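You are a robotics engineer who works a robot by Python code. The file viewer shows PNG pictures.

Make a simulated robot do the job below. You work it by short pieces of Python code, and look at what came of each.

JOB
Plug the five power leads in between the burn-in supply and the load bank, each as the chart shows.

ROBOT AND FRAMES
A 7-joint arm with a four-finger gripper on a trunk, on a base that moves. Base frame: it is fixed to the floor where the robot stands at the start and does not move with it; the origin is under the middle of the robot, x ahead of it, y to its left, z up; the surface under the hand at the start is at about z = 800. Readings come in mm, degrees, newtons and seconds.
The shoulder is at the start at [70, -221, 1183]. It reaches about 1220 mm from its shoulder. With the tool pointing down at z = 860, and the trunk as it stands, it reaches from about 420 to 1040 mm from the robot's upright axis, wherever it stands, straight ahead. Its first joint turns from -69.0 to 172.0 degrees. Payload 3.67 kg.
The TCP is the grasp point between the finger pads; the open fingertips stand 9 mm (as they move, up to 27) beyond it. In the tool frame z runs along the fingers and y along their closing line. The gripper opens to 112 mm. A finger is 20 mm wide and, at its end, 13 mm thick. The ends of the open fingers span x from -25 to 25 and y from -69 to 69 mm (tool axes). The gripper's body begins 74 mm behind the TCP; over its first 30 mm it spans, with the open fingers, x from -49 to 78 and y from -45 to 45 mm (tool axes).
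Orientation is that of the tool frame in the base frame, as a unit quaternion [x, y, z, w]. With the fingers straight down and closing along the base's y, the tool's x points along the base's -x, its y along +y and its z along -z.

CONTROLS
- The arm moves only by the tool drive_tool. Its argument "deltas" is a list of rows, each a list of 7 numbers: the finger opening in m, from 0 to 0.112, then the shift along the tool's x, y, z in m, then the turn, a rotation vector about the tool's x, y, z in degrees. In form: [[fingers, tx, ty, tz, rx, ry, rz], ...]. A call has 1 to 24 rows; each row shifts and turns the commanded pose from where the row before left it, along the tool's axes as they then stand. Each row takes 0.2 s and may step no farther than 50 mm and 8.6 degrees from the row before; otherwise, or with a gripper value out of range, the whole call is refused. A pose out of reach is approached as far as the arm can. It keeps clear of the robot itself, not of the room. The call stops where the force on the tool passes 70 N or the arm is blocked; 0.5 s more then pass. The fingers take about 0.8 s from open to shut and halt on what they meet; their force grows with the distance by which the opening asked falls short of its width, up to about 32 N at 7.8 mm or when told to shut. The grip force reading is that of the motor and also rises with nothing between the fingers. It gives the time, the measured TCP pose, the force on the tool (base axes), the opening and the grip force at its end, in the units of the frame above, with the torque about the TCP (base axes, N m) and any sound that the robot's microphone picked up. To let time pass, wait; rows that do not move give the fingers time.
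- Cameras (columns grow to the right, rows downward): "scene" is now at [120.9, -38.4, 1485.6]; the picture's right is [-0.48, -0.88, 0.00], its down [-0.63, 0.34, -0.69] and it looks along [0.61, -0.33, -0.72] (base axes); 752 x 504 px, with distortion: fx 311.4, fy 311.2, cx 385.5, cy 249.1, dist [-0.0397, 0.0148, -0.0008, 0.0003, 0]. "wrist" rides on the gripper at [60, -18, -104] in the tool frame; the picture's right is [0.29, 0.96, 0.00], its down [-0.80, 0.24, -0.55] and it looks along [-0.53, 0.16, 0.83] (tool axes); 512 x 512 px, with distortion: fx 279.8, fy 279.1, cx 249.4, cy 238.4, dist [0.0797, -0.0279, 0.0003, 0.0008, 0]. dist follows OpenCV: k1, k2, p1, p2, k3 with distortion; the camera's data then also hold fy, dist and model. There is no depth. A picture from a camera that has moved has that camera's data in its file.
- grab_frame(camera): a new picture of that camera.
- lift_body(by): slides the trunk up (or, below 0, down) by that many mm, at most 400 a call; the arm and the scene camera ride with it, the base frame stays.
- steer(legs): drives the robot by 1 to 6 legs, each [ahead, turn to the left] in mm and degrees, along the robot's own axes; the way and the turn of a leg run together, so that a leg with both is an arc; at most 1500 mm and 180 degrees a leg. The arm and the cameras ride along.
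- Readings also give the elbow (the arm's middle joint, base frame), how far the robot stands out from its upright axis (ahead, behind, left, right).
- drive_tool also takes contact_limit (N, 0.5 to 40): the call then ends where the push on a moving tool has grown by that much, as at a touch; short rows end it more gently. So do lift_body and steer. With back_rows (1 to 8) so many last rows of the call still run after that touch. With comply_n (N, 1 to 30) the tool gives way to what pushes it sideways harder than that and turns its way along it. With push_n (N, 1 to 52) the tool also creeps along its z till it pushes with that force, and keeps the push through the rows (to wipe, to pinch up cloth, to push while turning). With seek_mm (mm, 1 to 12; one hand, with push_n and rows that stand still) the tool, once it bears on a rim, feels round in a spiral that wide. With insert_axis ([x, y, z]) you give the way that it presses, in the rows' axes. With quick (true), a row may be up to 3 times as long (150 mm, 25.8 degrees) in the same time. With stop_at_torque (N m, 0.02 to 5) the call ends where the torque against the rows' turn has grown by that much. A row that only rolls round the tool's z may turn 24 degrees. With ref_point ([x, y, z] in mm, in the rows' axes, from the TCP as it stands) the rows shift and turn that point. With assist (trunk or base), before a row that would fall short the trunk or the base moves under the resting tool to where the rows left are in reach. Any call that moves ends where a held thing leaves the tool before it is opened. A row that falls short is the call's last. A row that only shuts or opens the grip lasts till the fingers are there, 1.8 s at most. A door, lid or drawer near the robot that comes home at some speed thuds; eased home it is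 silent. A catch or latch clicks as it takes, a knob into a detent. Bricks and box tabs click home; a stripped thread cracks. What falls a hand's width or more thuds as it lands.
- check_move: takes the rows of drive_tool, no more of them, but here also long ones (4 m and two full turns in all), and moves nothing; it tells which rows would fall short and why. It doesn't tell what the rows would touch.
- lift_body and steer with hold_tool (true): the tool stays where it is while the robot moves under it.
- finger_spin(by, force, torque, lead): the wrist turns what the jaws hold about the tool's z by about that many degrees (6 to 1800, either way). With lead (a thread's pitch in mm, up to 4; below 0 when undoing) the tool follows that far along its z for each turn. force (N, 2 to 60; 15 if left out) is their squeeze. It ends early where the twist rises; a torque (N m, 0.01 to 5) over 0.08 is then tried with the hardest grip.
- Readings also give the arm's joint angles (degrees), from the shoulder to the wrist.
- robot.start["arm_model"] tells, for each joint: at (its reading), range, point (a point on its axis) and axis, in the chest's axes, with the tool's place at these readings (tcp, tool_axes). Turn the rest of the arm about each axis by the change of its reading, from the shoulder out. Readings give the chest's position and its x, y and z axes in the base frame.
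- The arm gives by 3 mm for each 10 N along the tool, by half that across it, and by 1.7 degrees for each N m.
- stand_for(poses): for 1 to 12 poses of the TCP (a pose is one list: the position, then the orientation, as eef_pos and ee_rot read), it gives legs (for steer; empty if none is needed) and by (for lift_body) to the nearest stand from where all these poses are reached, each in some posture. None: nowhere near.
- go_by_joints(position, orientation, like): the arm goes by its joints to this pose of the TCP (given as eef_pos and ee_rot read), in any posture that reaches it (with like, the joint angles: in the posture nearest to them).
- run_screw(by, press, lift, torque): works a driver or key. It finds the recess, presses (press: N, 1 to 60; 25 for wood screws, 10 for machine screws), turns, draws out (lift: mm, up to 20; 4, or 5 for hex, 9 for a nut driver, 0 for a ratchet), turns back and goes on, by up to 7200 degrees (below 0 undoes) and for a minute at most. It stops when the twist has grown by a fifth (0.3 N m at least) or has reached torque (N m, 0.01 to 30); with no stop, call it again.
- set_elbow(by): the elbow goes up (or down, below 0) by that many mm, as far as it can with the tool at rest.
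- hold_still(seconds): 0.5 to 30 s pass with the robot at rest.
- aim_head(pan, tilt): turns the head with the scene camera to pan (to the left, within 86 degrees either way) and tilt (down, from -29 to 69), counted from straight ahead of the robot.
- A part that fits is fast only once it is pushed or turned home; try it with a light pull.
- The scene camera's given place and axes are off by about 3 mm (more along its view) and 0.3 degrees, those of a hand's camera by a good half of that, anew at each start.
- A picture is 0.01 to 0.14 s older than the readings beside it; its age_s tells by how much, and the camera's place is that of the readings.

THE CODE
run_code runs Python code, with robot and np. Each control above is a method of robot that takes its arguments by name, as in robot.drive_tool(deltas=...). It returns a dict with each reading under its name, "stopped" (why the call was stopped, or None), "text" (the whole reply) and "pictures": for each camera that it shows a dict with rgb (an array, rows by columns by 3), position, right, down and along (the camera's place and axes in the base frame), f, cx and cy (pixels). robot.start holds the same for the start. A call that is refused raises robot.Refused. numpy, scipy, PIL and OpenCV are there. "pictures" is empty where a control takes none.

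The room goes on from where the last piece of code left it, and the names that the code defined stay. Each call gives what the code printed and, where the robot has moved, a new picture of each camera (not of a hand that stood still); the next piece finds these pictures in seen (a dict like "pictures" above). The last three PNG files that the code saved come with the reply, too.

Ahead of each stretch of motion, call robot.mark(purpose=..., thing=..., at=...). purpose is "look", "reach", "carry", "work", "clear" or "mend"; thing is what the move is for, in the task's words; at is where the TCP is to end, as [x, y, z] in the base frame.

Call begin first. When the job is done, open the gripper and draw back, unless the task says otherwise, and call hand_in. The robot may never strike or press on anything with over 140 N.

Request:
begin()

```text
The code runs in /workdir/runs/start0.
time: 0.0
eef_pos: [618.4, 148.7, 1184.7]
ee_rot: [0.0, 1.0, 0.0, -0.001]
contact_force: [0.0, -0.2, -0.3]
ft_torque: [-0.01, -0.01, -0.03]
grip_width: 111.7
gripper_force: 0.0
joint angles: [155.1, -6.3, 38.5, 100.2, -12.7, -56.9, 44.6]
elbow: [313.6, -140.8, 1638.4]
trunk travel left (down, up): [-631.0, 209.0]
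robot x, y, heading: [-1.2, 1.7, 0.1]
stands out: [687.0, 280.0, 300.0, 300.0]
chest position: [-0.2, 1.2, 1182.9]
chest axes: [[1.0, 0.0, -0.0001], [0.0, 1.0, 0.0001], [0.0001, -0.0001, 1.0]]
head pan, tilt: [-28.4, 46.2]
at 0 s; pictures: scene, wrist
```

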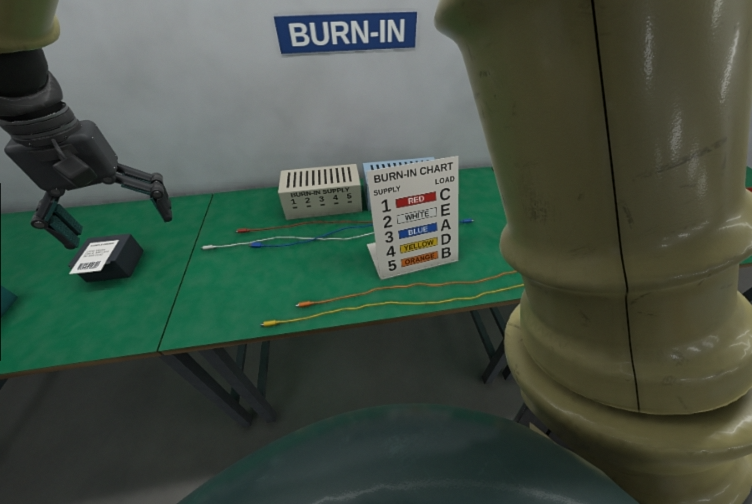

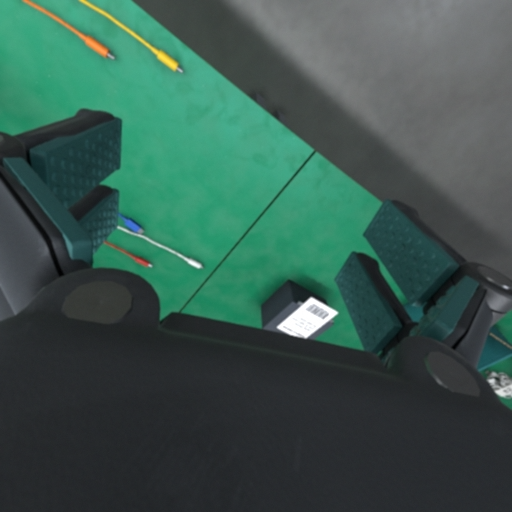

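```python
import cv2, json
from PIL import Image
from scipy.spatial.transform import Rotation as R
s=robot.start
print(s.keys())
for k,v in s.items():
    if k not in('pictures','text'): print(k,v)
for c,p in s['pictures'].items():
    print(c,{k:v for k,v in p.items() if k!='rgb'})
def crop(p,box,sc,name):
    im=Image.fromarray(p['rgb'] if isinstance(p,dict) else p).crop(box)
    im=im.resize((int(im.width*sc),int(im.height*sc)),Image.BICUBIC); im.save(name)
crop(s['pictures']['scene'],(190,140,540,340),4,'a.png')
print([m for m in dir(robot) if not m.startswith('_')])
```

```text
dict_keys(['stopped', 'text', 'time', 'eef_pos', 'ee_rot', 'contact_force', 'ft_torque', 'grip_width', 'gripper_force', 'joint angles', 'elbow', 'trunk travel left (down, up)', 'robot x, y, heading', 'stands out', 'chest position', 'chest axes', 'head pan, tilt', 'pictures', 'arm_model'])
stopped None
time 0.0
eef_pos [618.4, 148.7, 1184.7]
ee_rot [0.0, 1.0, 0.0, -0.001]
contact_force [0.0, -0.2, -0.3]
ft_torque [-0.01, -0.01, -0.03]
grip_width 111.7
gripper_force 0.0
joint angles [155.1, -6.3, 38.5, 100.2, -12.7, -56.9, 44.6]
elbow [313.6, -140.8, 1638.4]
trunk travel left (down, up) [-631.0, 209.0]
robot x, y, heading [-1.2, 1.7, 0.1]
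stands out [687.0, 280.0, 300.0, 300.0]
chest position [-0.2, 1.2, 1182.9]
chest axes [[1.0, 0.0, -0.0001], [0.0, 1.0, 0.0001], [0.0001, -0.0001, 1.0]]
head pan, tilt [-28.4, 46.2]
arm_model {'at': [155.09, -6.32, 38.46, 100.23, -12.68, -56.91, 44.64], 'range': [[-66.0, 170.0], [-23.0, 147.0], [-147.0, 147.0], [2.0, 144.0], [-164.0, 164.0], [-115.0, 115.0], [-172.0, 172.0]], 'point': [[69.8, -136.0, 0.1], [69.8, -221.4, 0.1], [135.1, -204.2, 140.8], [312.4, -141.4, 454.6], [423.4, -43.0, 400.6], [618.0, 149.1, 222.5], [618.1, 149.1, 167.5]], 'axis': [[0.0, -1.0, 0.0001], [0.907, 0.0, -0.4211], [0.4185, 0.1102, 0.9015], [-0.6004, 0.7783, 0.1836], [0.5963, 0.5887, -0.5458], [0.7027, -0.7115, 0.0003], [0.0003, -0.0001, -1.0]], 'slides': [False, False, False, False, False, False, False], 'tcp': [618.1, 149.1, 1.0], 'tool_axes': [[-1.0, 0.0, -0.0003], [0.0, 1.0, -0.0001], [0.0003, -0.0001, -1.0]]}
scene {'position': array([ 120.9,  -38.4, 1485.6]), 'right': array([-0.4753, -0.8798,  0.    ]), 'down': array([-0.6348,  0.343 , -0.6924]), 'along': array([ 0.6092, -0.3291, -0.7216]), 'f': 311.4, 'cx': 385.5, 'cy': 249.1, 'fy': 311.2, 'dist': array([-0.0397,  0.0148, -0.0008,  0.0003,  0.    ]), 'model': 'radial', 'age_s': 0.032}
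wrist {'position': array([ 559.7,  132.5, 1288.3]), 'right': array([-2.876e-01,  9.577e-01, -3.000e-04]), 'down': array([0.7978, 0.2398, 0.5532]), 'along': array([ 0.5299,  0.1589, -0.833 ]), 'f': 279.8, 'cx': 249.4, 'cy': 238.4, 'fy': 279.1, 'dist': array([ 0.0797, -0.0279,  0.0003,  0.0008,  0.    ]), 'model': 'radial', 'age_s': 0.051}
['Refused', 'start']
at 0 s; pictures: a.png
```

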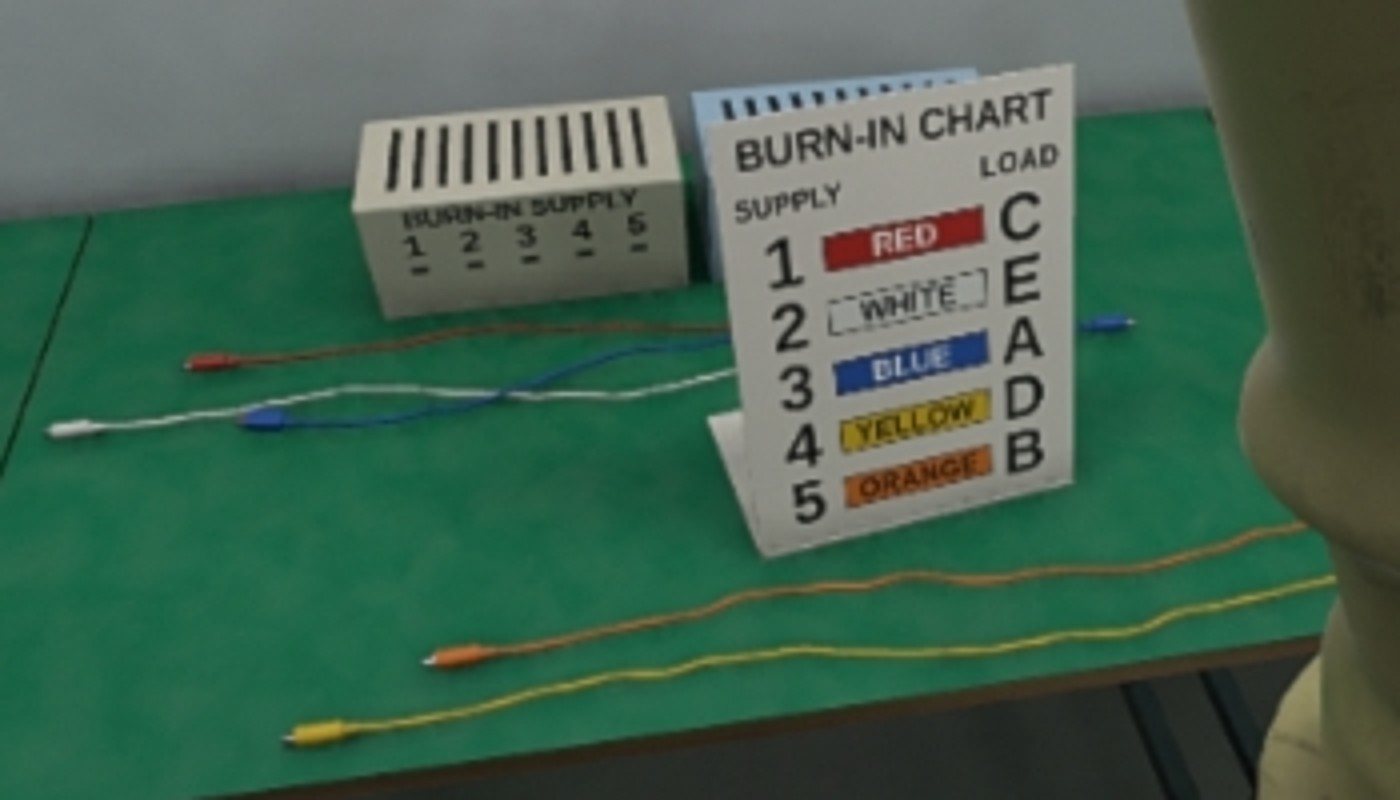

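```python
def KD(p):
    return np.array([[p['f'],0,p['cx']],[0,p.get('fy',p['f']),p['cy']],[0,0,1.]]),np.array(p['dist'],float)
def Rc(p):
    M=np.array([p['right'],p['down'],p['along']],float).T
    u,_,vt=np.linalg.svd(M); return u@vt
def ray(p,uv):
    K,D=KD(p)
    x=cv2.undistortPointsIter(np.array(uv,float).reshape(-1,1,2),K,D,None,None,(cv2.TERM_CRITERIA_COUNT|cv2.TERM_CRITERIA_EPS,100,1e-9)).reshape(2)
    d=Rc(p)@np.array([x[0],x[1],1]); return np.array(p['position'],float),d/np.linalg.norm(d)
def onz(p,uv,z=800):
    o,d=ray(p,uv); return o+d*(z-o[2])/d[2]
def onplane(p,uv,p0,n):
    o,d=ray(p,uv); n=np.array(n,float); return o+d*((np.array(p0)-o)@n)/(d@n)
def proj(p,P):
    P=np.array(P,float); sh=P.shape[:-1]
    X=(P.reshape(-1,3)-p['position'])@Rc(p)
    K,D=KD(p)
    z=np.maximum(X[:,2],1e-6); x=X[:,0]/z;y=X[:,1]/z;r2=x*x+y*y
    k=1+D[0]*r2+D[1]*r2**2+D[4]*r2**3
    xd=x*k+2*D[2]*x*y+D[3]*(r2+2*x*x); yd=y*k+D[2]*(r2+2*y*y)+2*D[3]*x*y
    uv=np.stack([K[0,0]*xd+K[0,2],K[1,1]*yd+K[1,2]],-1)
    uv[(X[:,2]<=0)|(r2>3.0)]=-1000
    return uv.reshape(sh+(2,))
def ortho(p,x0,x1,y0,y1,z=800,sc=1.0,name=None,grid=100):
    xs=np.arange(x1,x0,-1/sc); ys=np.arange(y1,y0,-1/sc)
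    X,Y=np.meshgrid(xs,ys,indexing='ij')
    uv=proj(p,np.stack([X,Y,np.full_like(X,z)],-1)).astype(np.float32)
    im=cv2.remap(np.ascontiguousarray(p['rgb']),uv[...,0],uv[...,1],cv2.INTER_CUBIC)
    if grid:
        for x in np.arange(np.ceil(x0/grid)*grid,x1,grid):
            r=int((x1-x)*sc); im[min(r,im.shape[0]-1),::4]=255; cv2.putText(im,str(int(x)),(2,r-2),0,0.4,(255,255,0),1)
        for y in np.arange(np.ceil(y0/grid)*grid,y1,grid):
            c=int((y1-y)*sc); im[::4,min(c,im.shape[1]-1)]=255; cv2.putText(im,str(int(y)),(c+2,12),0,0.4,(255,255,0),1)
    if name: Image.fromarray(im).save(name)
    return im
def tri(obs):
    A=np.zeros((3,3));b=np.zeros(3)
    for p,uv in obs:
        o,d=ray(p,uv); M=np.eye(3)-np.outer(d,d);A+=M;b+=M@o
    X=np.linalg.solve(A,b)
    return X,[np.round(proj(p,X)-uv,1) for p,uv in obs]
np.set_printoptions(suppress=True,precision=2,linewidth=150)
S0=s['pictures']['scene'];W0=s['pictures']['wrist']
ortho(S0,100,1300,-1100,500,800,0.9,'a.png')
ortho(W0,300,1100,-400,400,800,1.2,'b.png')
crop(W0,(0,0,256,300),4,'c.png')
```

```text
at 0 s; pictures: a.png, b.png, c.png
```

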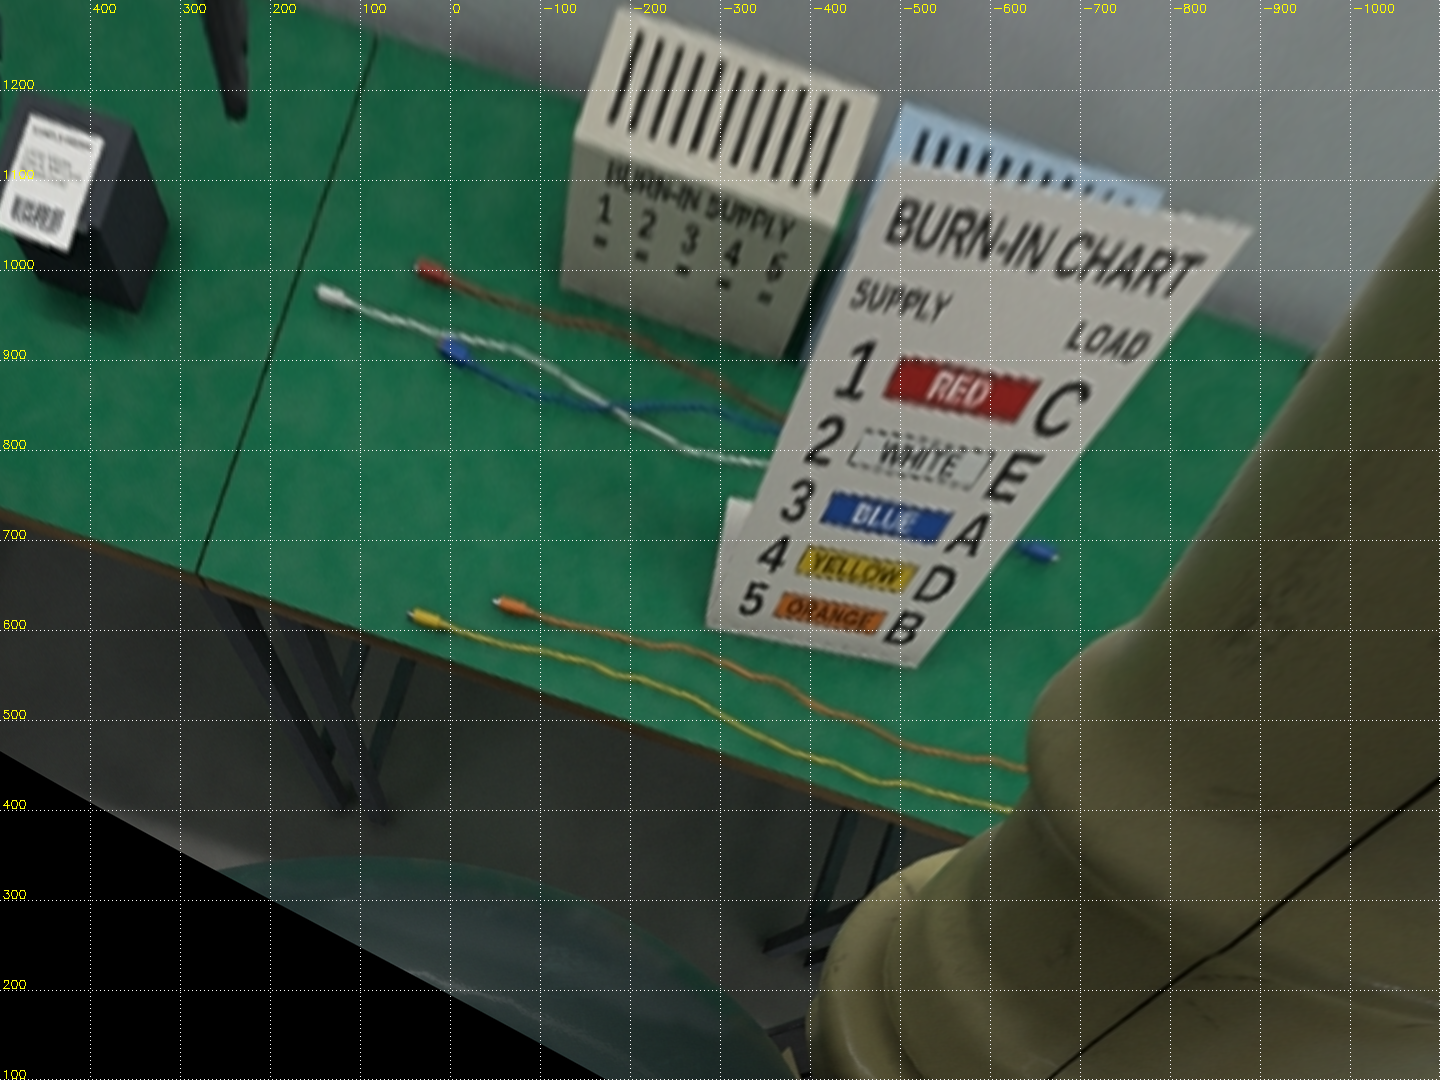

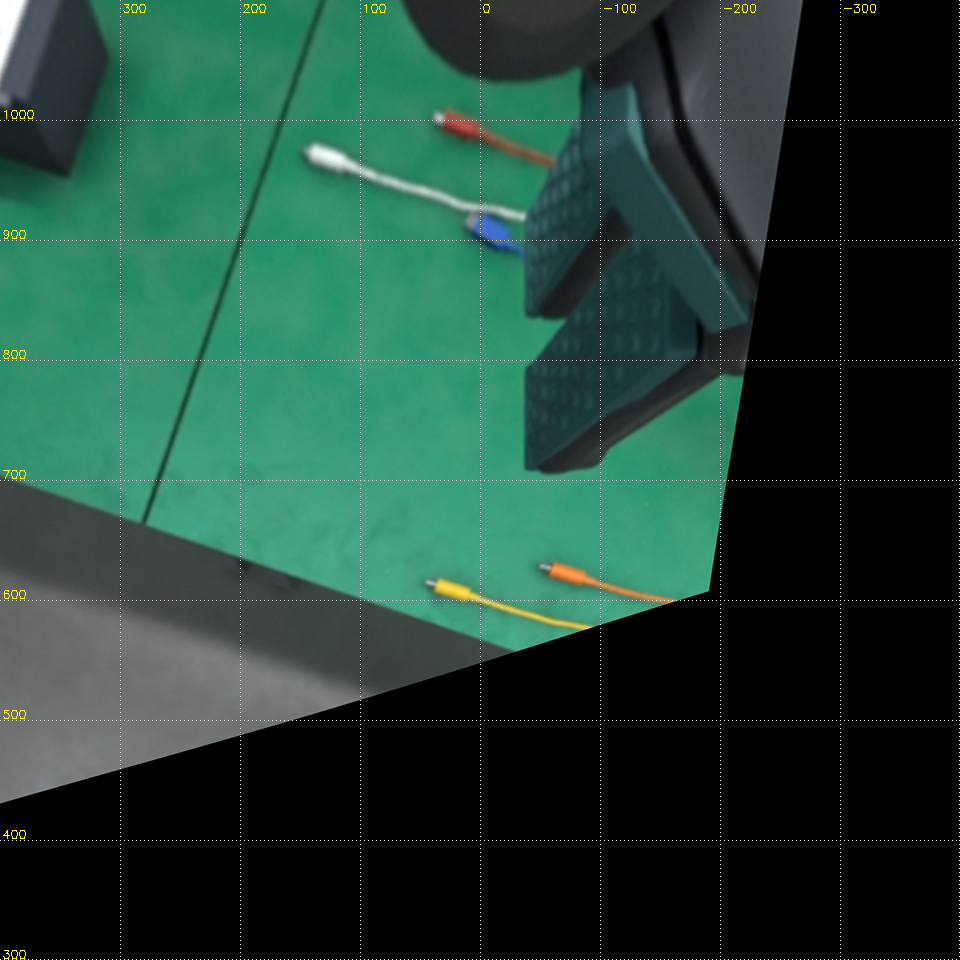

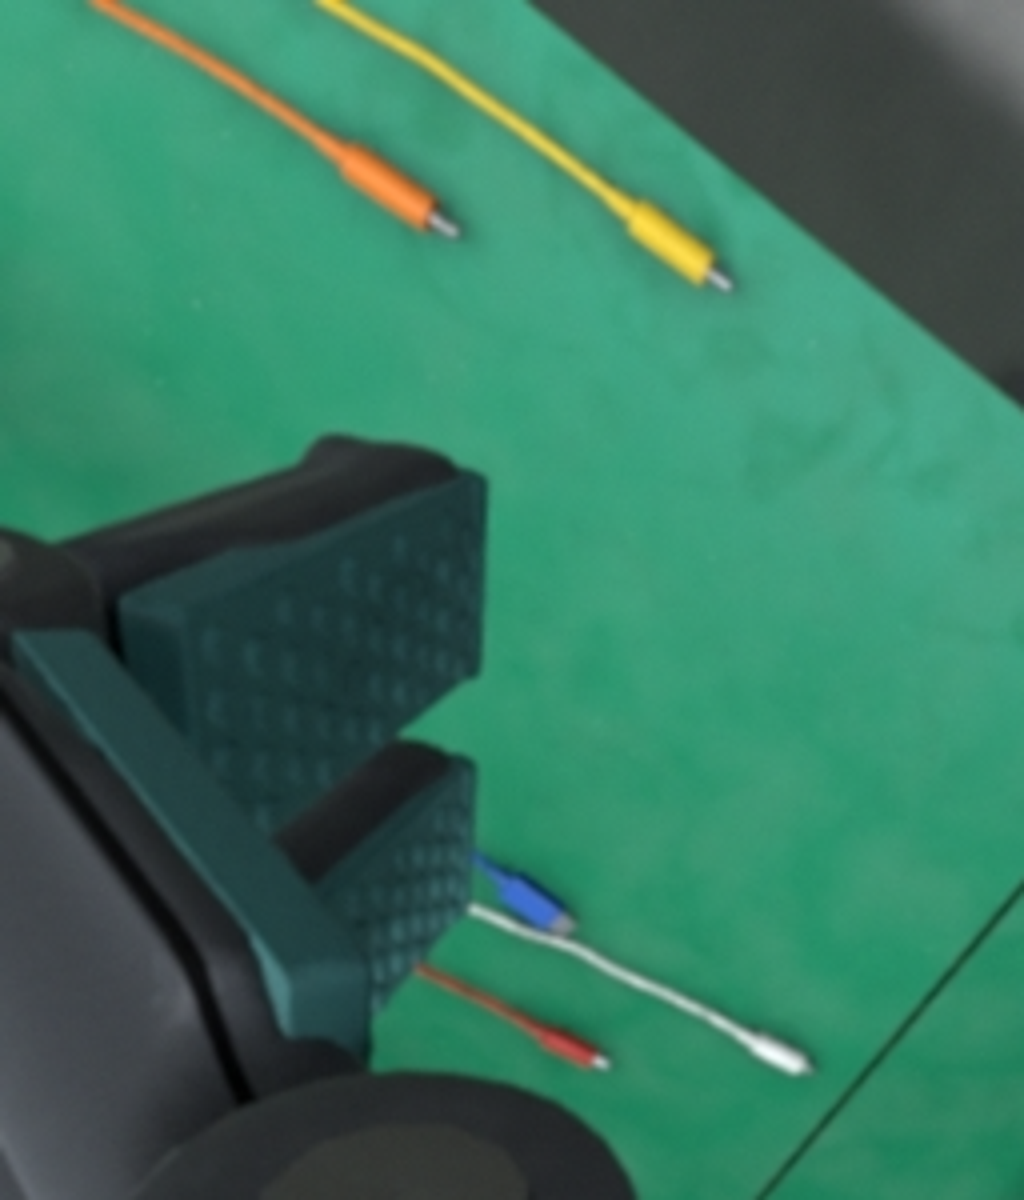

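```python
def avg(cam,n=8):
    ps=[robot.grab_frame(camera=cam)['pictures'][cam] for i in range(n)]
    p=dict(ps[-1]); p['rgb']=np.clip(np.mean([q['rgb'].astype(float) for q in ps],0)+.5,0,255).astype(np.uint8); return p
S0=avg('scene',10); W0=avg('wrist',6)
crop(S0,(270,155,380,230),12,'a.png')
f=lambda x,y:(190+x/4-.5,140+y/4-.5)
e1=onz(S0,(0,374.5));e2=onz(S0,(500,300.5))
print(e1,e2,np.degrees(np.arctan2((e1-e2)[0],(e1-e2)[1])))
bl=onz(S0,f(765,558));br=onz(S0,f(1073,482)); d=(br-bl)/np.linalg.norm(br-bl)
print('chart',bl,br,np.linalg.norm(br-bl),onplane(S0,f(710,124),bl,d),onplane(S0,f(1074,64),br,d),onz(S0,f(708,416)))
for z in (1050,1075,1100,1125):
    a=onz(S0,f(710,124),z);b=onz(S0,f(1074,64),z);print(z,a,b,np.linalg.norm(a-b))
sl=onz(S0,f(386,318));sr=onz(S0,f(688,285));print('supply',sl,sr,np.linalg.norm(sl-sr))
d=(sr-sl)/np.linalg.norm(sr-sl);n=np.array([-d[1],d[0],0]);print(n)
for q in [(354,210),(683,178),(420,270),(476,264),(531,259),(586,253),(640,247)]: print(onplane(S0,f(*q),sl,n))
g=lambda x,y:(x/4-.5,y/4-.5)
for a,b in [((316,734),(671,242)),((459,657),(388,187)),((264,420),(530,903)),((210,363),(566,1047)),((75,429),(780,1055))]:
    print(tri([(S0,f(*a)),(W0,g(*b))]))
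```

```text
[766.39 594.31 800.  ] [ 389.46 -528.    800.  ] 18.564807970279197
chart [ 604.06 -284.32  800.  ] [ 558.76 -517.82  800.  ] 237.85983804224776 [ 703.05 -303.52 1087.13] [ 660.04 -537.47 1085.13] [ 748.99 -310.65  800.  ]
1050 [ 757.3  -328.23 1050.  ] [ 707.33 -581.25 1050.  ] 257.90602479796235
1075 [ 720.77 -311.59 1075.  ] [ 673.67 -550.09 1075.  ] 243.1042556979876
1100 [ 684.25 -294.96 1100.  ] [ 640.02 -518.94 1100.  ] 228.30248659801262
1125 [ 647.73 -278.33 1125.  ] [ 606.36 -487.78 1125.  ] 213.50071749803777
supply [ 983.57 -122.23  800.  ] [ 901.27 -365.5   800.  ] 256.81771636930847
[ 0.95 -0.32  0.  ]
[ 983.5  -122.44  910.86]
[ 900.62 -367.42  909.9 ]
[ 971.43 -158.1   846.22]
[ 956.83 -201.26  846.27]
[ 942.42 -243.86  845.42]
[ 927.83 -286.97  845.62]
[ 913.39 -329.67  845.96]
(array([606.74,  26.45, 809.89]), [array([ 0.3, -0.4]), array([ 0.8, -0.2])])
(array([621.18, -69.16, 806.95]), [array([ 0. , -0.1]), array([ 0.2, -0. ])])
(array([899.23,  -5.29, 810.31]), [array([ 0.2, -0.4]), array([ 0.6, -0.3])])
(array([984.64,  19.27, 811.47]), [array([ 0.1, -0.4]), array([ 0.6, -0.4])])
(array([965.15, 128.18, 804.36]), [array([ 0., -0.]), array([ 0.1, -0. ])])
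at 0 s; pictures: a.png
```

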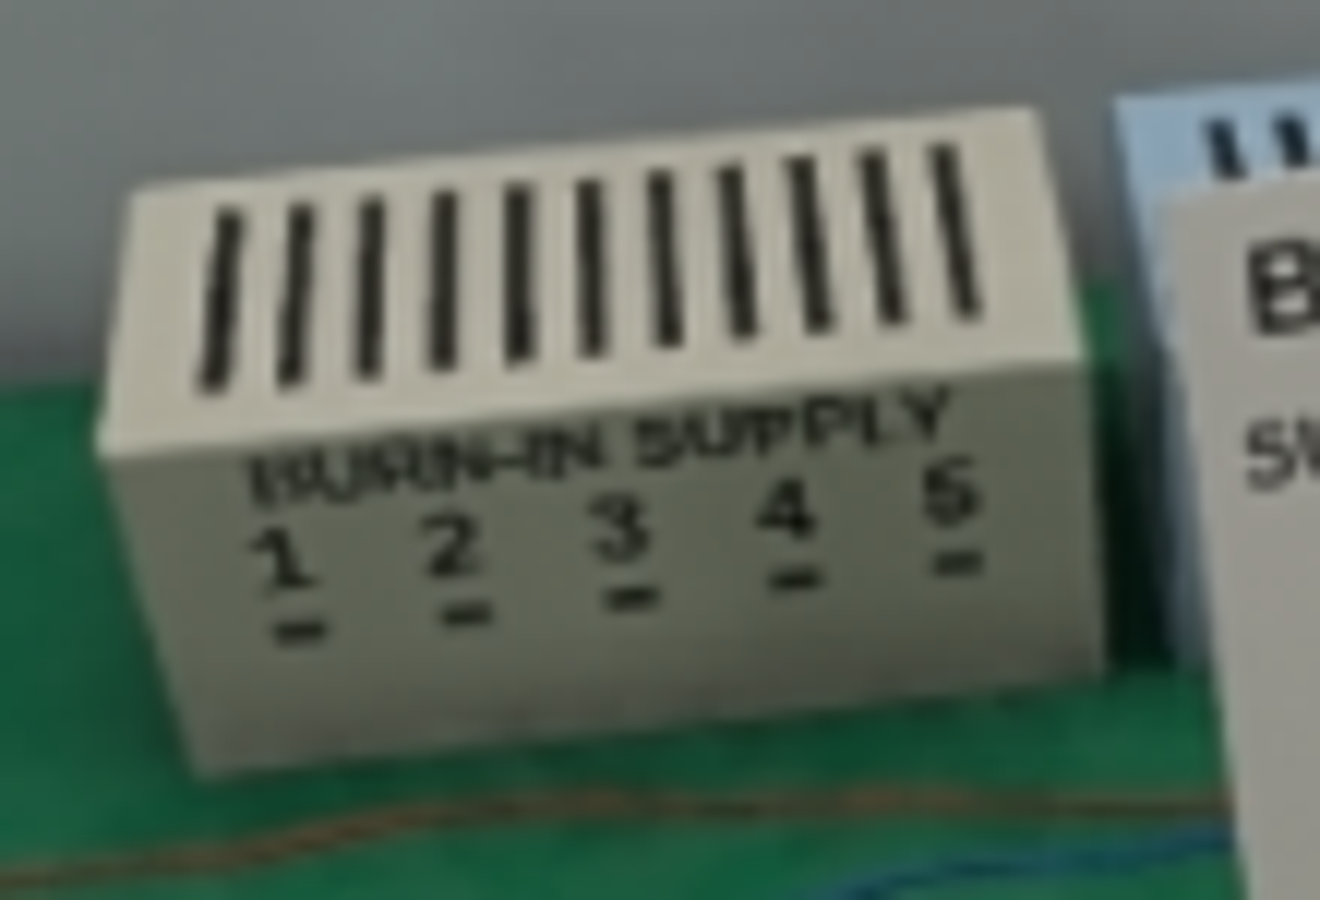

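```python
def show(r):
    print({k:r[k] for k in r if k not in('text','pictures','chest axes','arm_model')})
robot.mark(purpose="reach",thing="power leads on the bench",at=[748,149,1185])
r=robot.lift_body(by=190,hold_tool=True);print(r['text'])
r=robot.steer(legs=[[130,0]]);print(r['text'])
S1=avg('scene',10);W1=avg('wrist',6)
crop(S1,(200,200,600,440),3.5,'a.png')
```

```text
time: 3.3
eef_pos: [618.4, 148.9, 1183.7]
ee_rot: [0.0, 1.0, 0.0, -0.001]
contact_force: [0.0, 0.1, 0.4]
ft_torque: [0.02, 0.02, -0.03]
grip_width: 111.7
gripper_force: 0.0
joint angles: [144.1, -13.4, 33.4, 105.8, -15.5, -38.3, 46.8]
elbow: [388.1, -82.8, 1759.3]
trunk travel left (down, up): [-821.0, 19.0]
robot x, y, heading: [-1.2, 1.7, 0.1]
stands out: [688.0, 280.0, 300.0, 302.0]
chest position: [0.7, -0.9, 1372.1]
chest axes: [[1.0, 0.0, -0.0002], [0.0, 1.0, 0.0], [0.0002, 0.0, 1.0]]
head pan, tilt: [-28.4, 46.2]
time: 5.6
eef_pos: [747.8, 146.7, 1182.5]
ee_rot: [0.002, 1.0, 0.0, -0.001]
contact_force: [0.6, -0.6, -0.2]
ft_torque: [0.0, 0.05, 0.01]
grip_width: 111.7
gripper_force: 0.2
joint angles: [142.1, -10.8, 35.6, 105.8, -22.1, -39.3, 52.2]
elbow: [532.6, -105.3, 1754.1]
trunk travel left (down, up): [-822.0, 18.0]
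robot x, y, heading: [124.1, -1.3, -0.1]
stands out: [689.0, 280.0, 300.0, 300.0]
chest position: [127.7, -0.2, 1372.9]
chest axes: [[1.0, -0.0035, -0.0016], [0.0035, 1.0, 0.0001], [0.0016, -0.0001, 1.0]]
head pan, tilt: [-28.4, 46.2]
at 6 s; pictures: scene, wrist, a.png
```

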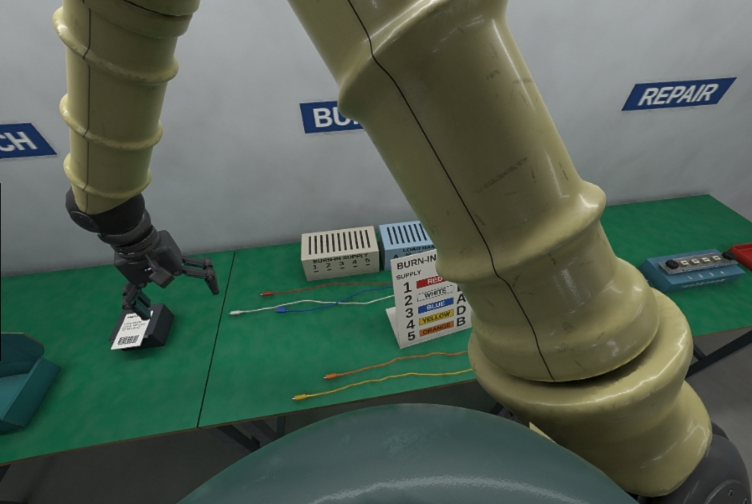

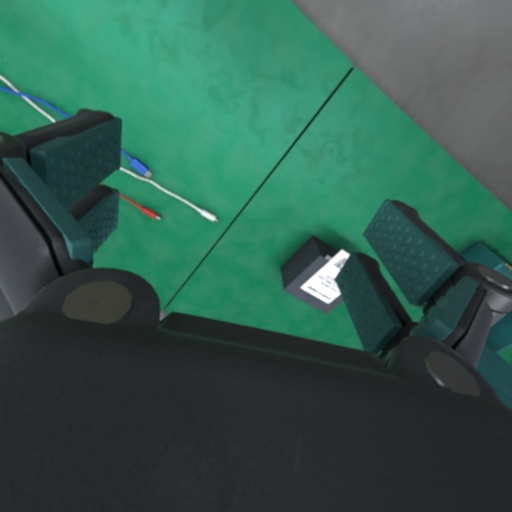

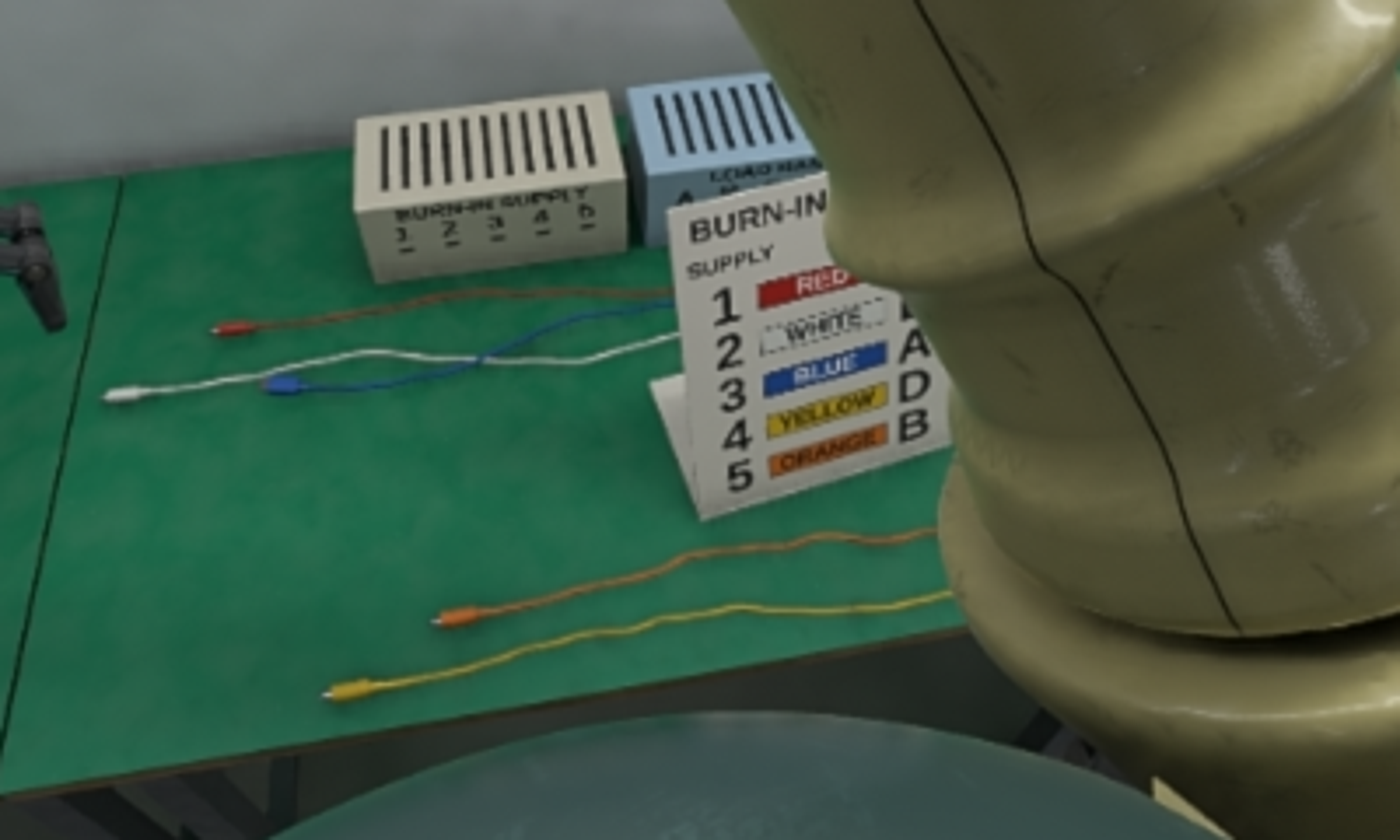

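```python
TH=np.radians(18.6)
B=R.from_euler('z',-TH).as_matrix()   # bench (u,v,z) -> base
tb=lambda P:np.array(P,float)@B       # base->bench
fb=lambda P:np.array(P,float)@B.T     # bench->base
def bcam(p):
    q=dict(p)
    for k in('position','right','down','along'): q[k]=tb(p[k])
    return q
crop(W1,(0,60,230,240),6,'a.png')
ortho(bcam(W1),800,1000,80,480,804,3.5,'b.png',50)
ortho(bcam(S1),500,1100,-400,500,804,1.5,'c.png',100)
```

```text
at 6 s; pictures: a.png, b.png, c.png
```

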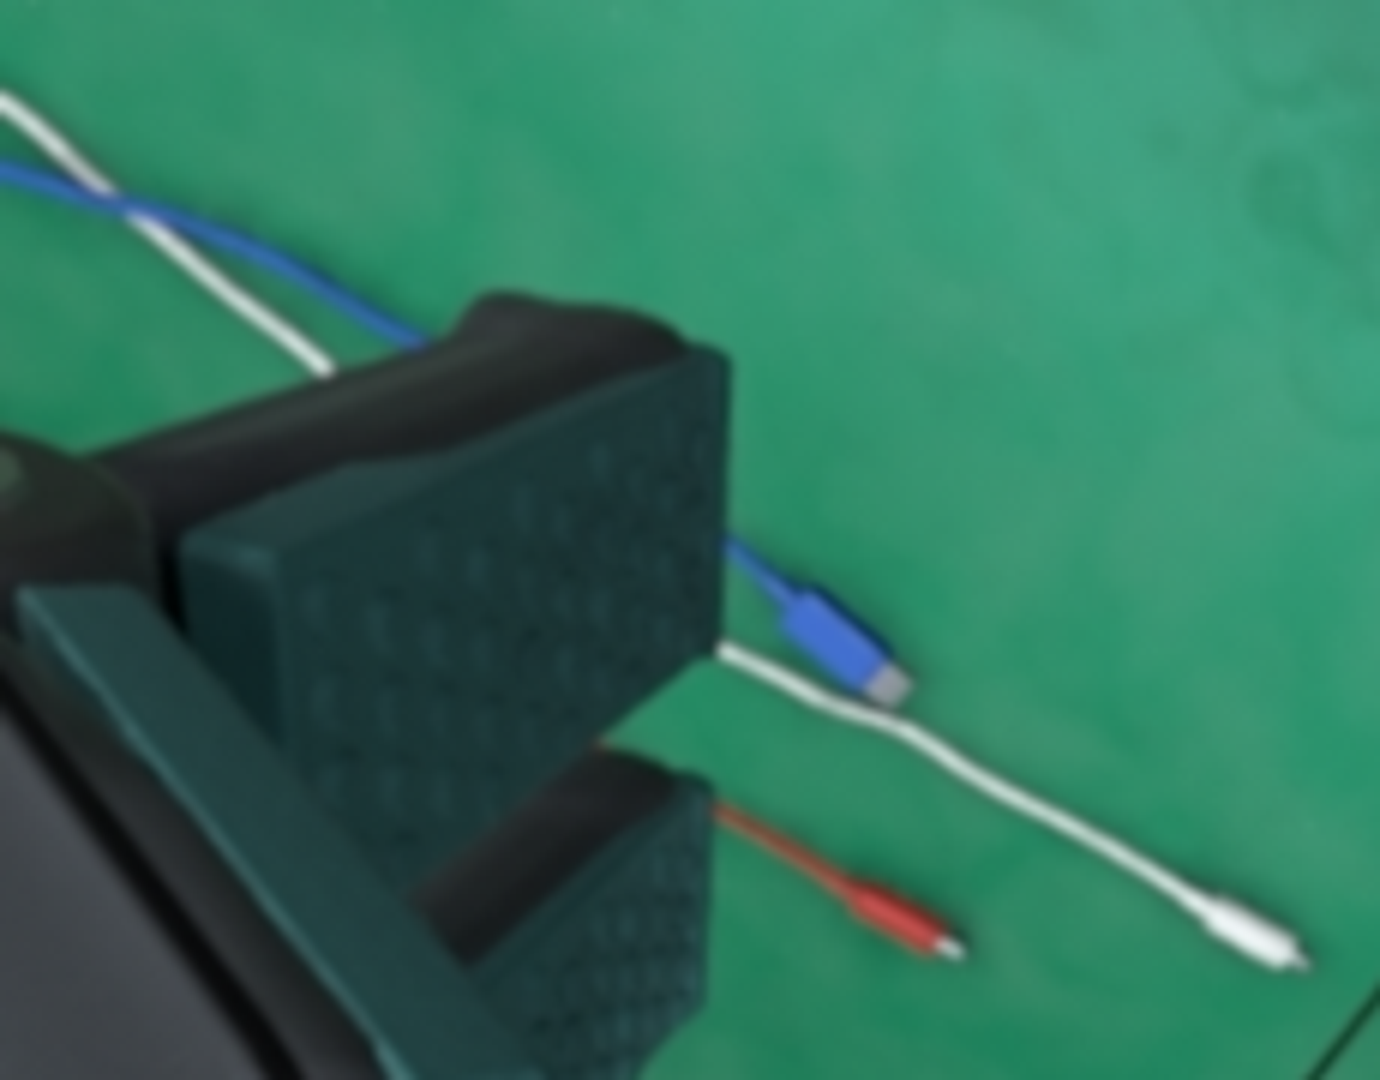

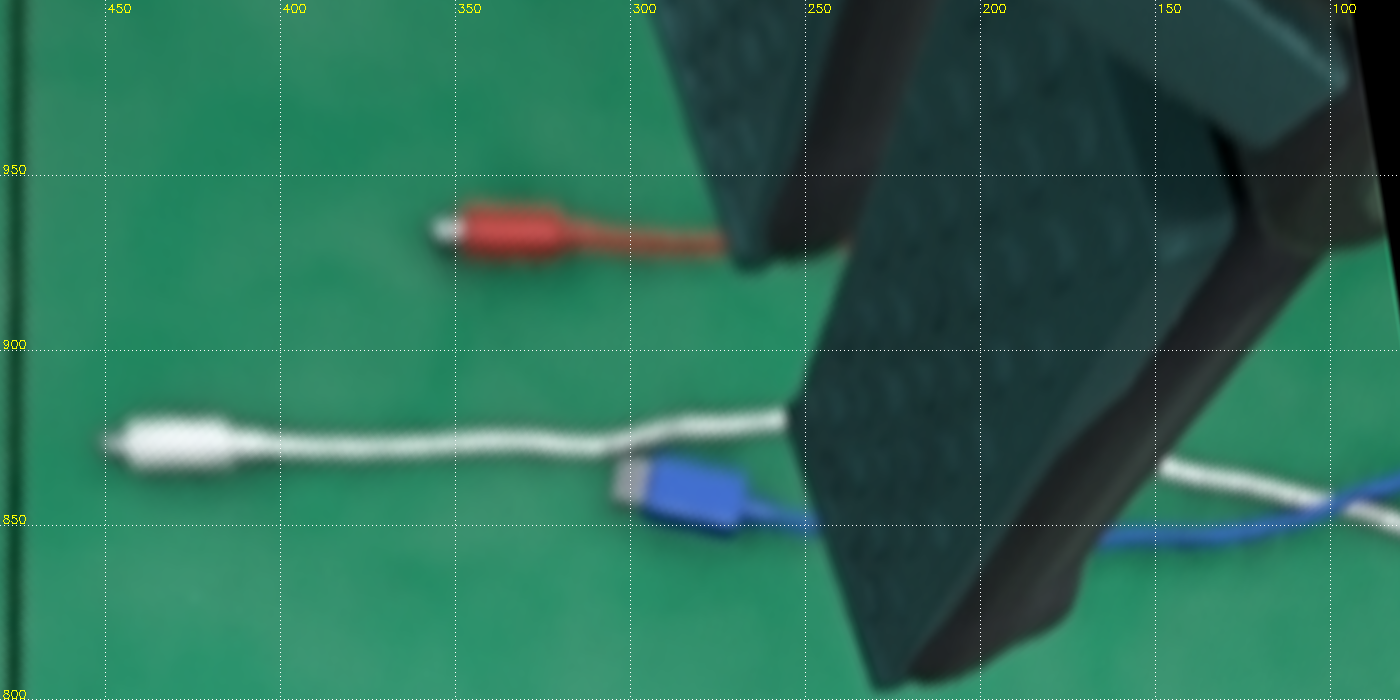

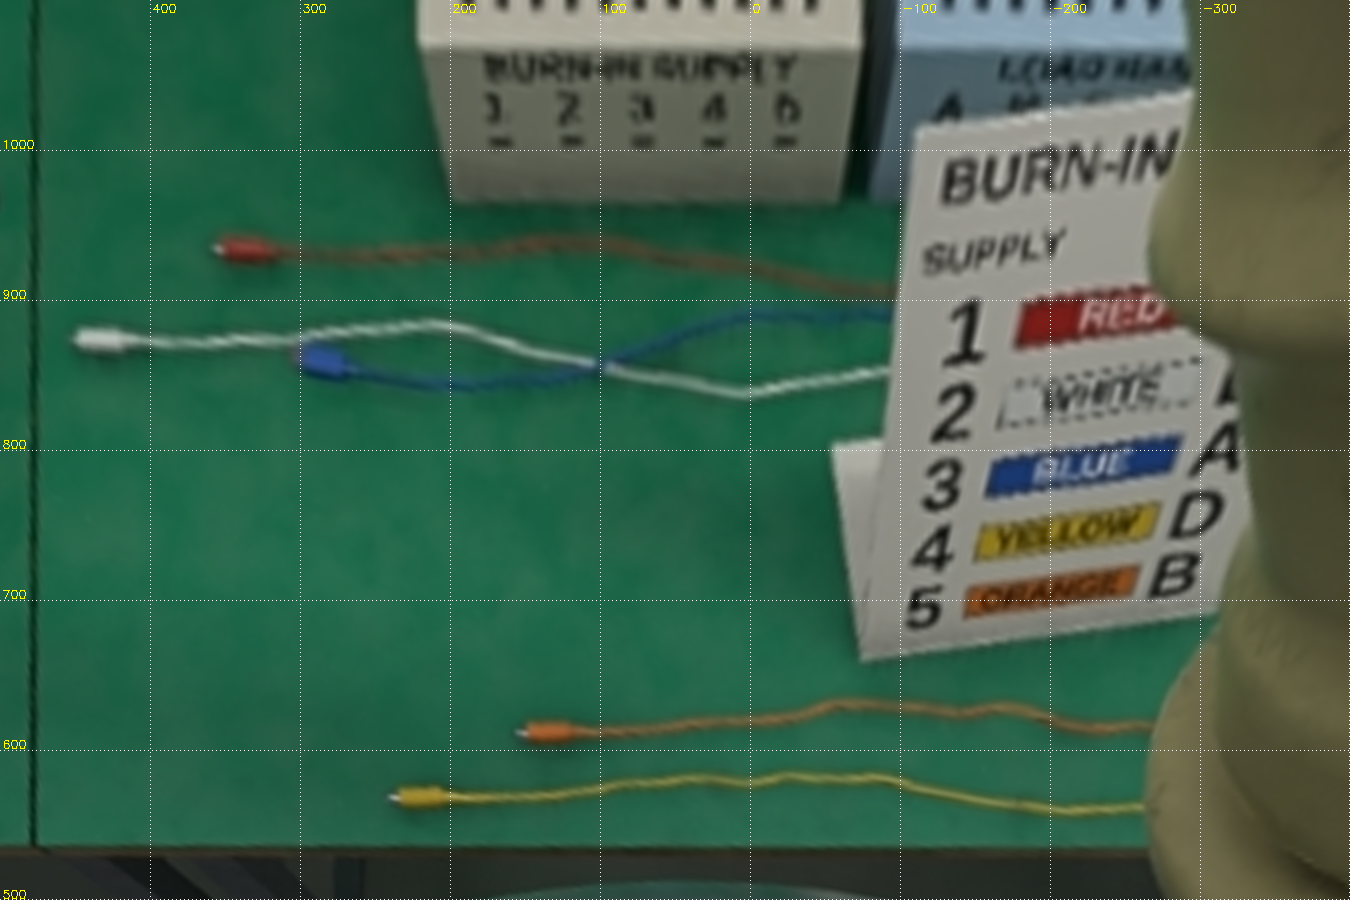

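```python
crop(S0,(0,40,190,260),5,'a.png')
crop(S1,(50,170,240,340),6,'b.png')
AM=s['arm_model']
def fk(q,chest=None,axes=None):
    pts=[np.array(p,float) for p in AM['point']]+[np.array(AM['tcp'],float)]
    ax=[np.array(a,float)/np.linalg.norm(a) for a in AM['axis']]
    T=np.array(AM['tool_axes'],float).T
    for i in range(7):
        Q=R.from_rotvec(ax[i]*np.radians(q[i]-AM['at'][i])).as_matrix()
        for j in range(i+1,8): pts[j]=pts[i]+Q@(pts[j]-pts[i])
        for j in range(i+1,7): ax[j]=Q@ax[j]
        T=Q@T
    pts=np.array(pts)
    if chest is not None:
        A=np.array(axes).T; pts=pts@A.T+chest; T=A@T
    return pts,T
print(tb(fk(r['joint angles'],r['chest position'],r['chest axes'])[0]),tb(r['eef_pos']))
g=robot.grab_frame(camera='wrist');print(g.keys(),g['text'])
```

```text
[[ 230.25  -66.47 1372.87]
 [ 257.21 -147.51 1372.87]
 [ 337.49  -89.98 1493.71]
 [ 538.08   70.76 1754.05]
 [ 592.    182.43 1656.36]
 [ 660.59  376.9  1403.44]
 [ 660.6   376.84 1348.44]
 [ 660.36  376.55 1181.94]] [ 661.95  377.56 1182.5 ]
dict_keys(['stopped', 'text', 'taken', 'pictures']) taken
at 6 s; pictures: a.png, b.png
```

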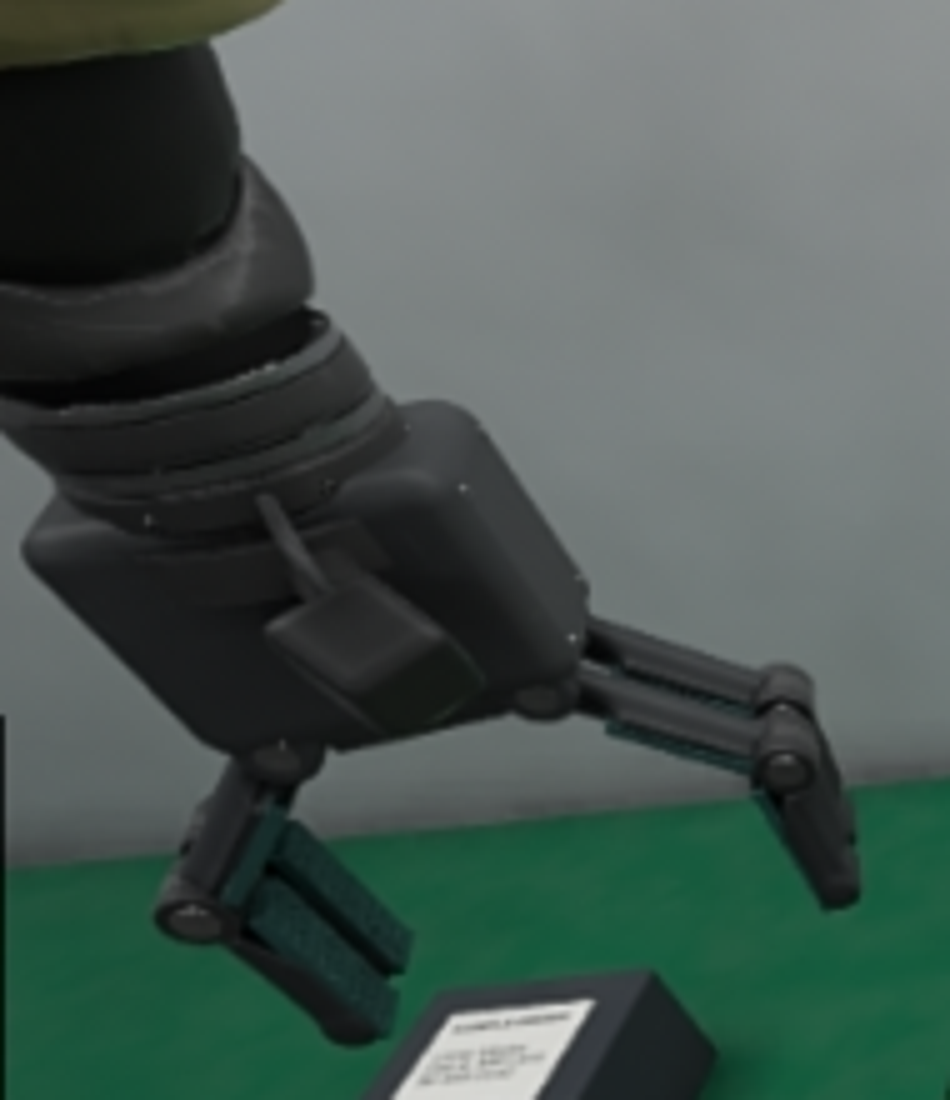

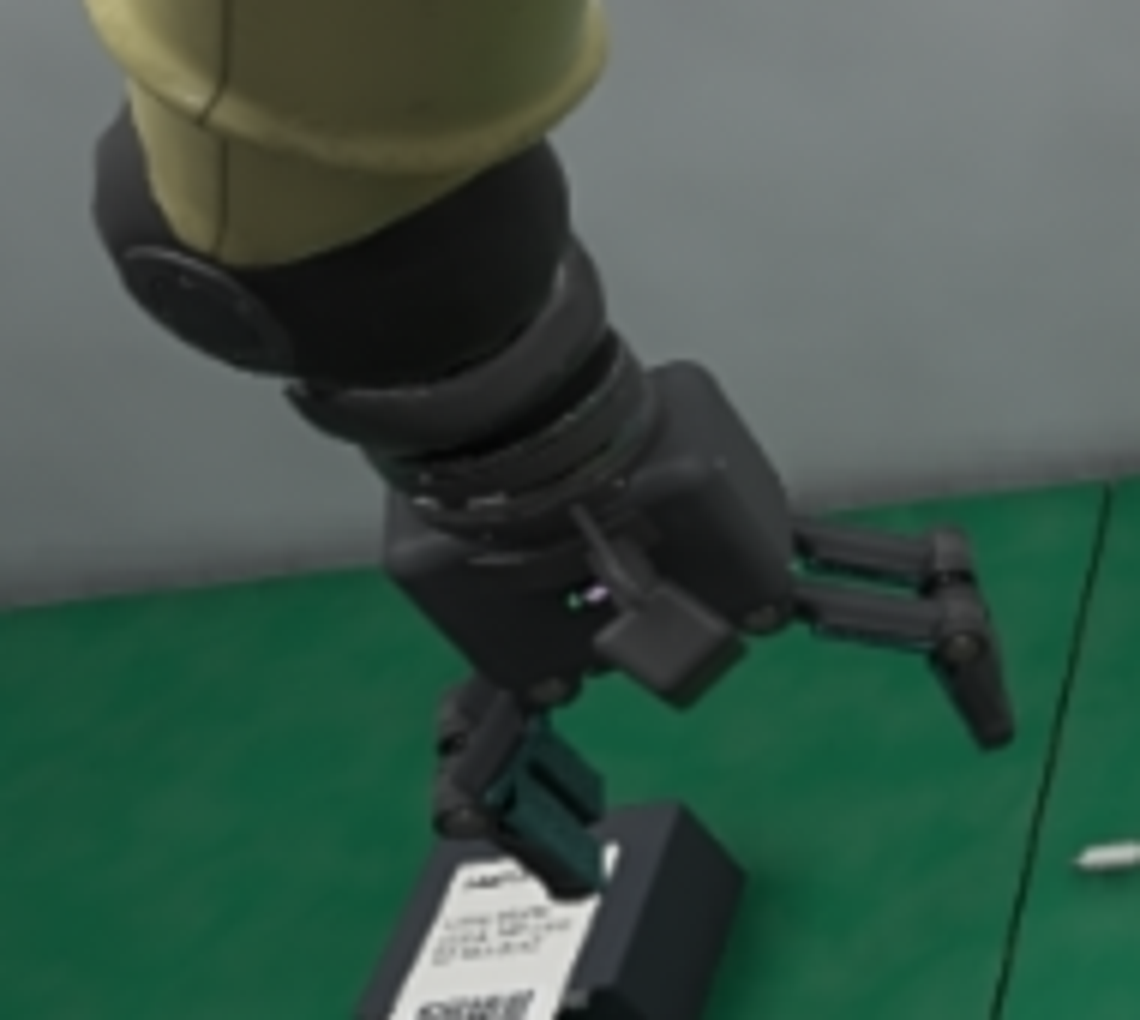

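```python
from scipy.interpolate import PchipInterpolator
F0=np.diag([-1.,1,-1])
def Rh(h,pitch=0,roll=0):  # tool axes in bench frame; h = heading of tool -x; pitch>0: -x dips; roll about heading axis
    return R.from_euler('ZYX',[h,pitch,roll],degrees=True).as_matrix()@F0
def pose(r): return tb(r['eef_pos']),B.T@R.from_quat(r['ee_rot']).as_matrix()
def hpr(T): return R.from_matrix(T@F0).as_euler('ZYX',degrees=True)
ST={'r':r,'g':112.}
LOG=[]
def rep(r,full=False):
    ST['r']=r; P,T=pose(r); LOG.append({k:v for k,v in r.items() if k!='pictures'})
    print('t',r['time'],'P',P,'hpr',hpr(T),'F',tb(r['contact_force']),'M',tb(r['ft_torque']),'w',r['grip_width'],r['gripper_force'],'stop',r['stopped'])
    known=('time','eef_pos','ee_rot','contact_force','ft_torque','grip_width','gripper_force','joint angles','elbow','trunk travel','robot x','stands out','chest','head pan')
    for l in r['text'].split('\n'):
        if not l.startswith(known): print('   >',l)
    if full: print('   q',r['joint angles'],'elbow',tb(r['elbow']),'chest',r['chest position'])
    return r
def rows_from(P,T,poses):
    rows=[]
    for Q,U,g in poses:
        d=T.T@(Q-P)/1000; w=R.from_matrix(T.T@U).as_rotvec(degrees=True)
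        rows.append([float(g)/1000,*map(float,d),*map(float,w)]); P,T=Q,U
    return rows
def plan(wps,vmax=44,wmax=7.8,start=None,nmin=3):
    # wps: [u,v,z,h,pitch,roll,g]
    P,T=start if start else pose(ST['r'])
    a=hpr(T); a[0]+=360*round((wps[0][3]-a[0])/360)
    W=np.array([[*P,*a,ST['g']]]+[list(w) for w in wps],float)
    c=lambda D:np.maximum(np.linalg.norm(D[:,:3],axis=1)/vmax,np.linalg.norm(D[:,3:6],axis=1)/wmax)+1e-6
    t=np.r_[0,np.cumsum(c(np.diff(W,axis=0)))]
    sp=PchipInterpolator(t,W); tt=np.linspace(0,t[-1],600); X=sp(tt)
    L=np.r_[0,np.cumsum(c(np.diff(X,axis=0)))]
    n=nmin
    while True:
        k=np.arange(n); w=np.minimum(1,np.minimum((k+1)/2.5,(n-k)/3.))
        if w.sum()>=L[-1]: break
        n+=1
    Y=sp(np.interp(np.cumsum(w)/w.sum()*L[-1],L,tt))
    return rows_from(P,T,[(y[:3],Rh(*y[3:6]),y[6]) for y in Y]),Y
def run(rows,full=False,**kw):
    for i in range(0,len(rows),24):
        r=robot.drive_tool(deltas=rows[i:i+24],**kw); ST['g']=rows[min(i+23,len(rows)-1)][0]*1000; rep(r,full)
        if r['stopped']: break
    return r
def snap(n=8):
    p=bcam(avg('wrist',n)); p['P'],p['T']=pose(ST['r']); p['w']=ST['r']['grip_width']; return p
rows,Y=plan([[845,268,960,70,0,0,32],[854,264,885,78.5,0,0,30]])
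print(len(rows)); print(robot.check_move(deltas=rows)['text'])
robot.mark(purpose="reach",thing="blue lead's flat plug",at=list(fb([854,264,829])))
run(rows,True)
W2=snap(); crop(W2,(0,0,512,400),2.5,'a.png')
```

```text
11
every row is in reach
t 8.6 P [851.77 260.59 885.5 ] hpr [78.45 -0.24 -0.27] F [0.57 0.19 0.2 ] M [-0.01  0.03  0.  ] w 29.3 0.0 stop None
   > joints allow a turn about the tool's z of: [190.0, -170.0]
   q [107.3, 3.1, 26.7, 88.2, -54.3, -33.1, -5.3] elbow [ 739.28   -1.48 1495.7 ] chest [124.5, 0.3, 1373.9]
at 9 s; pictures: scene, wrist, a.png
```

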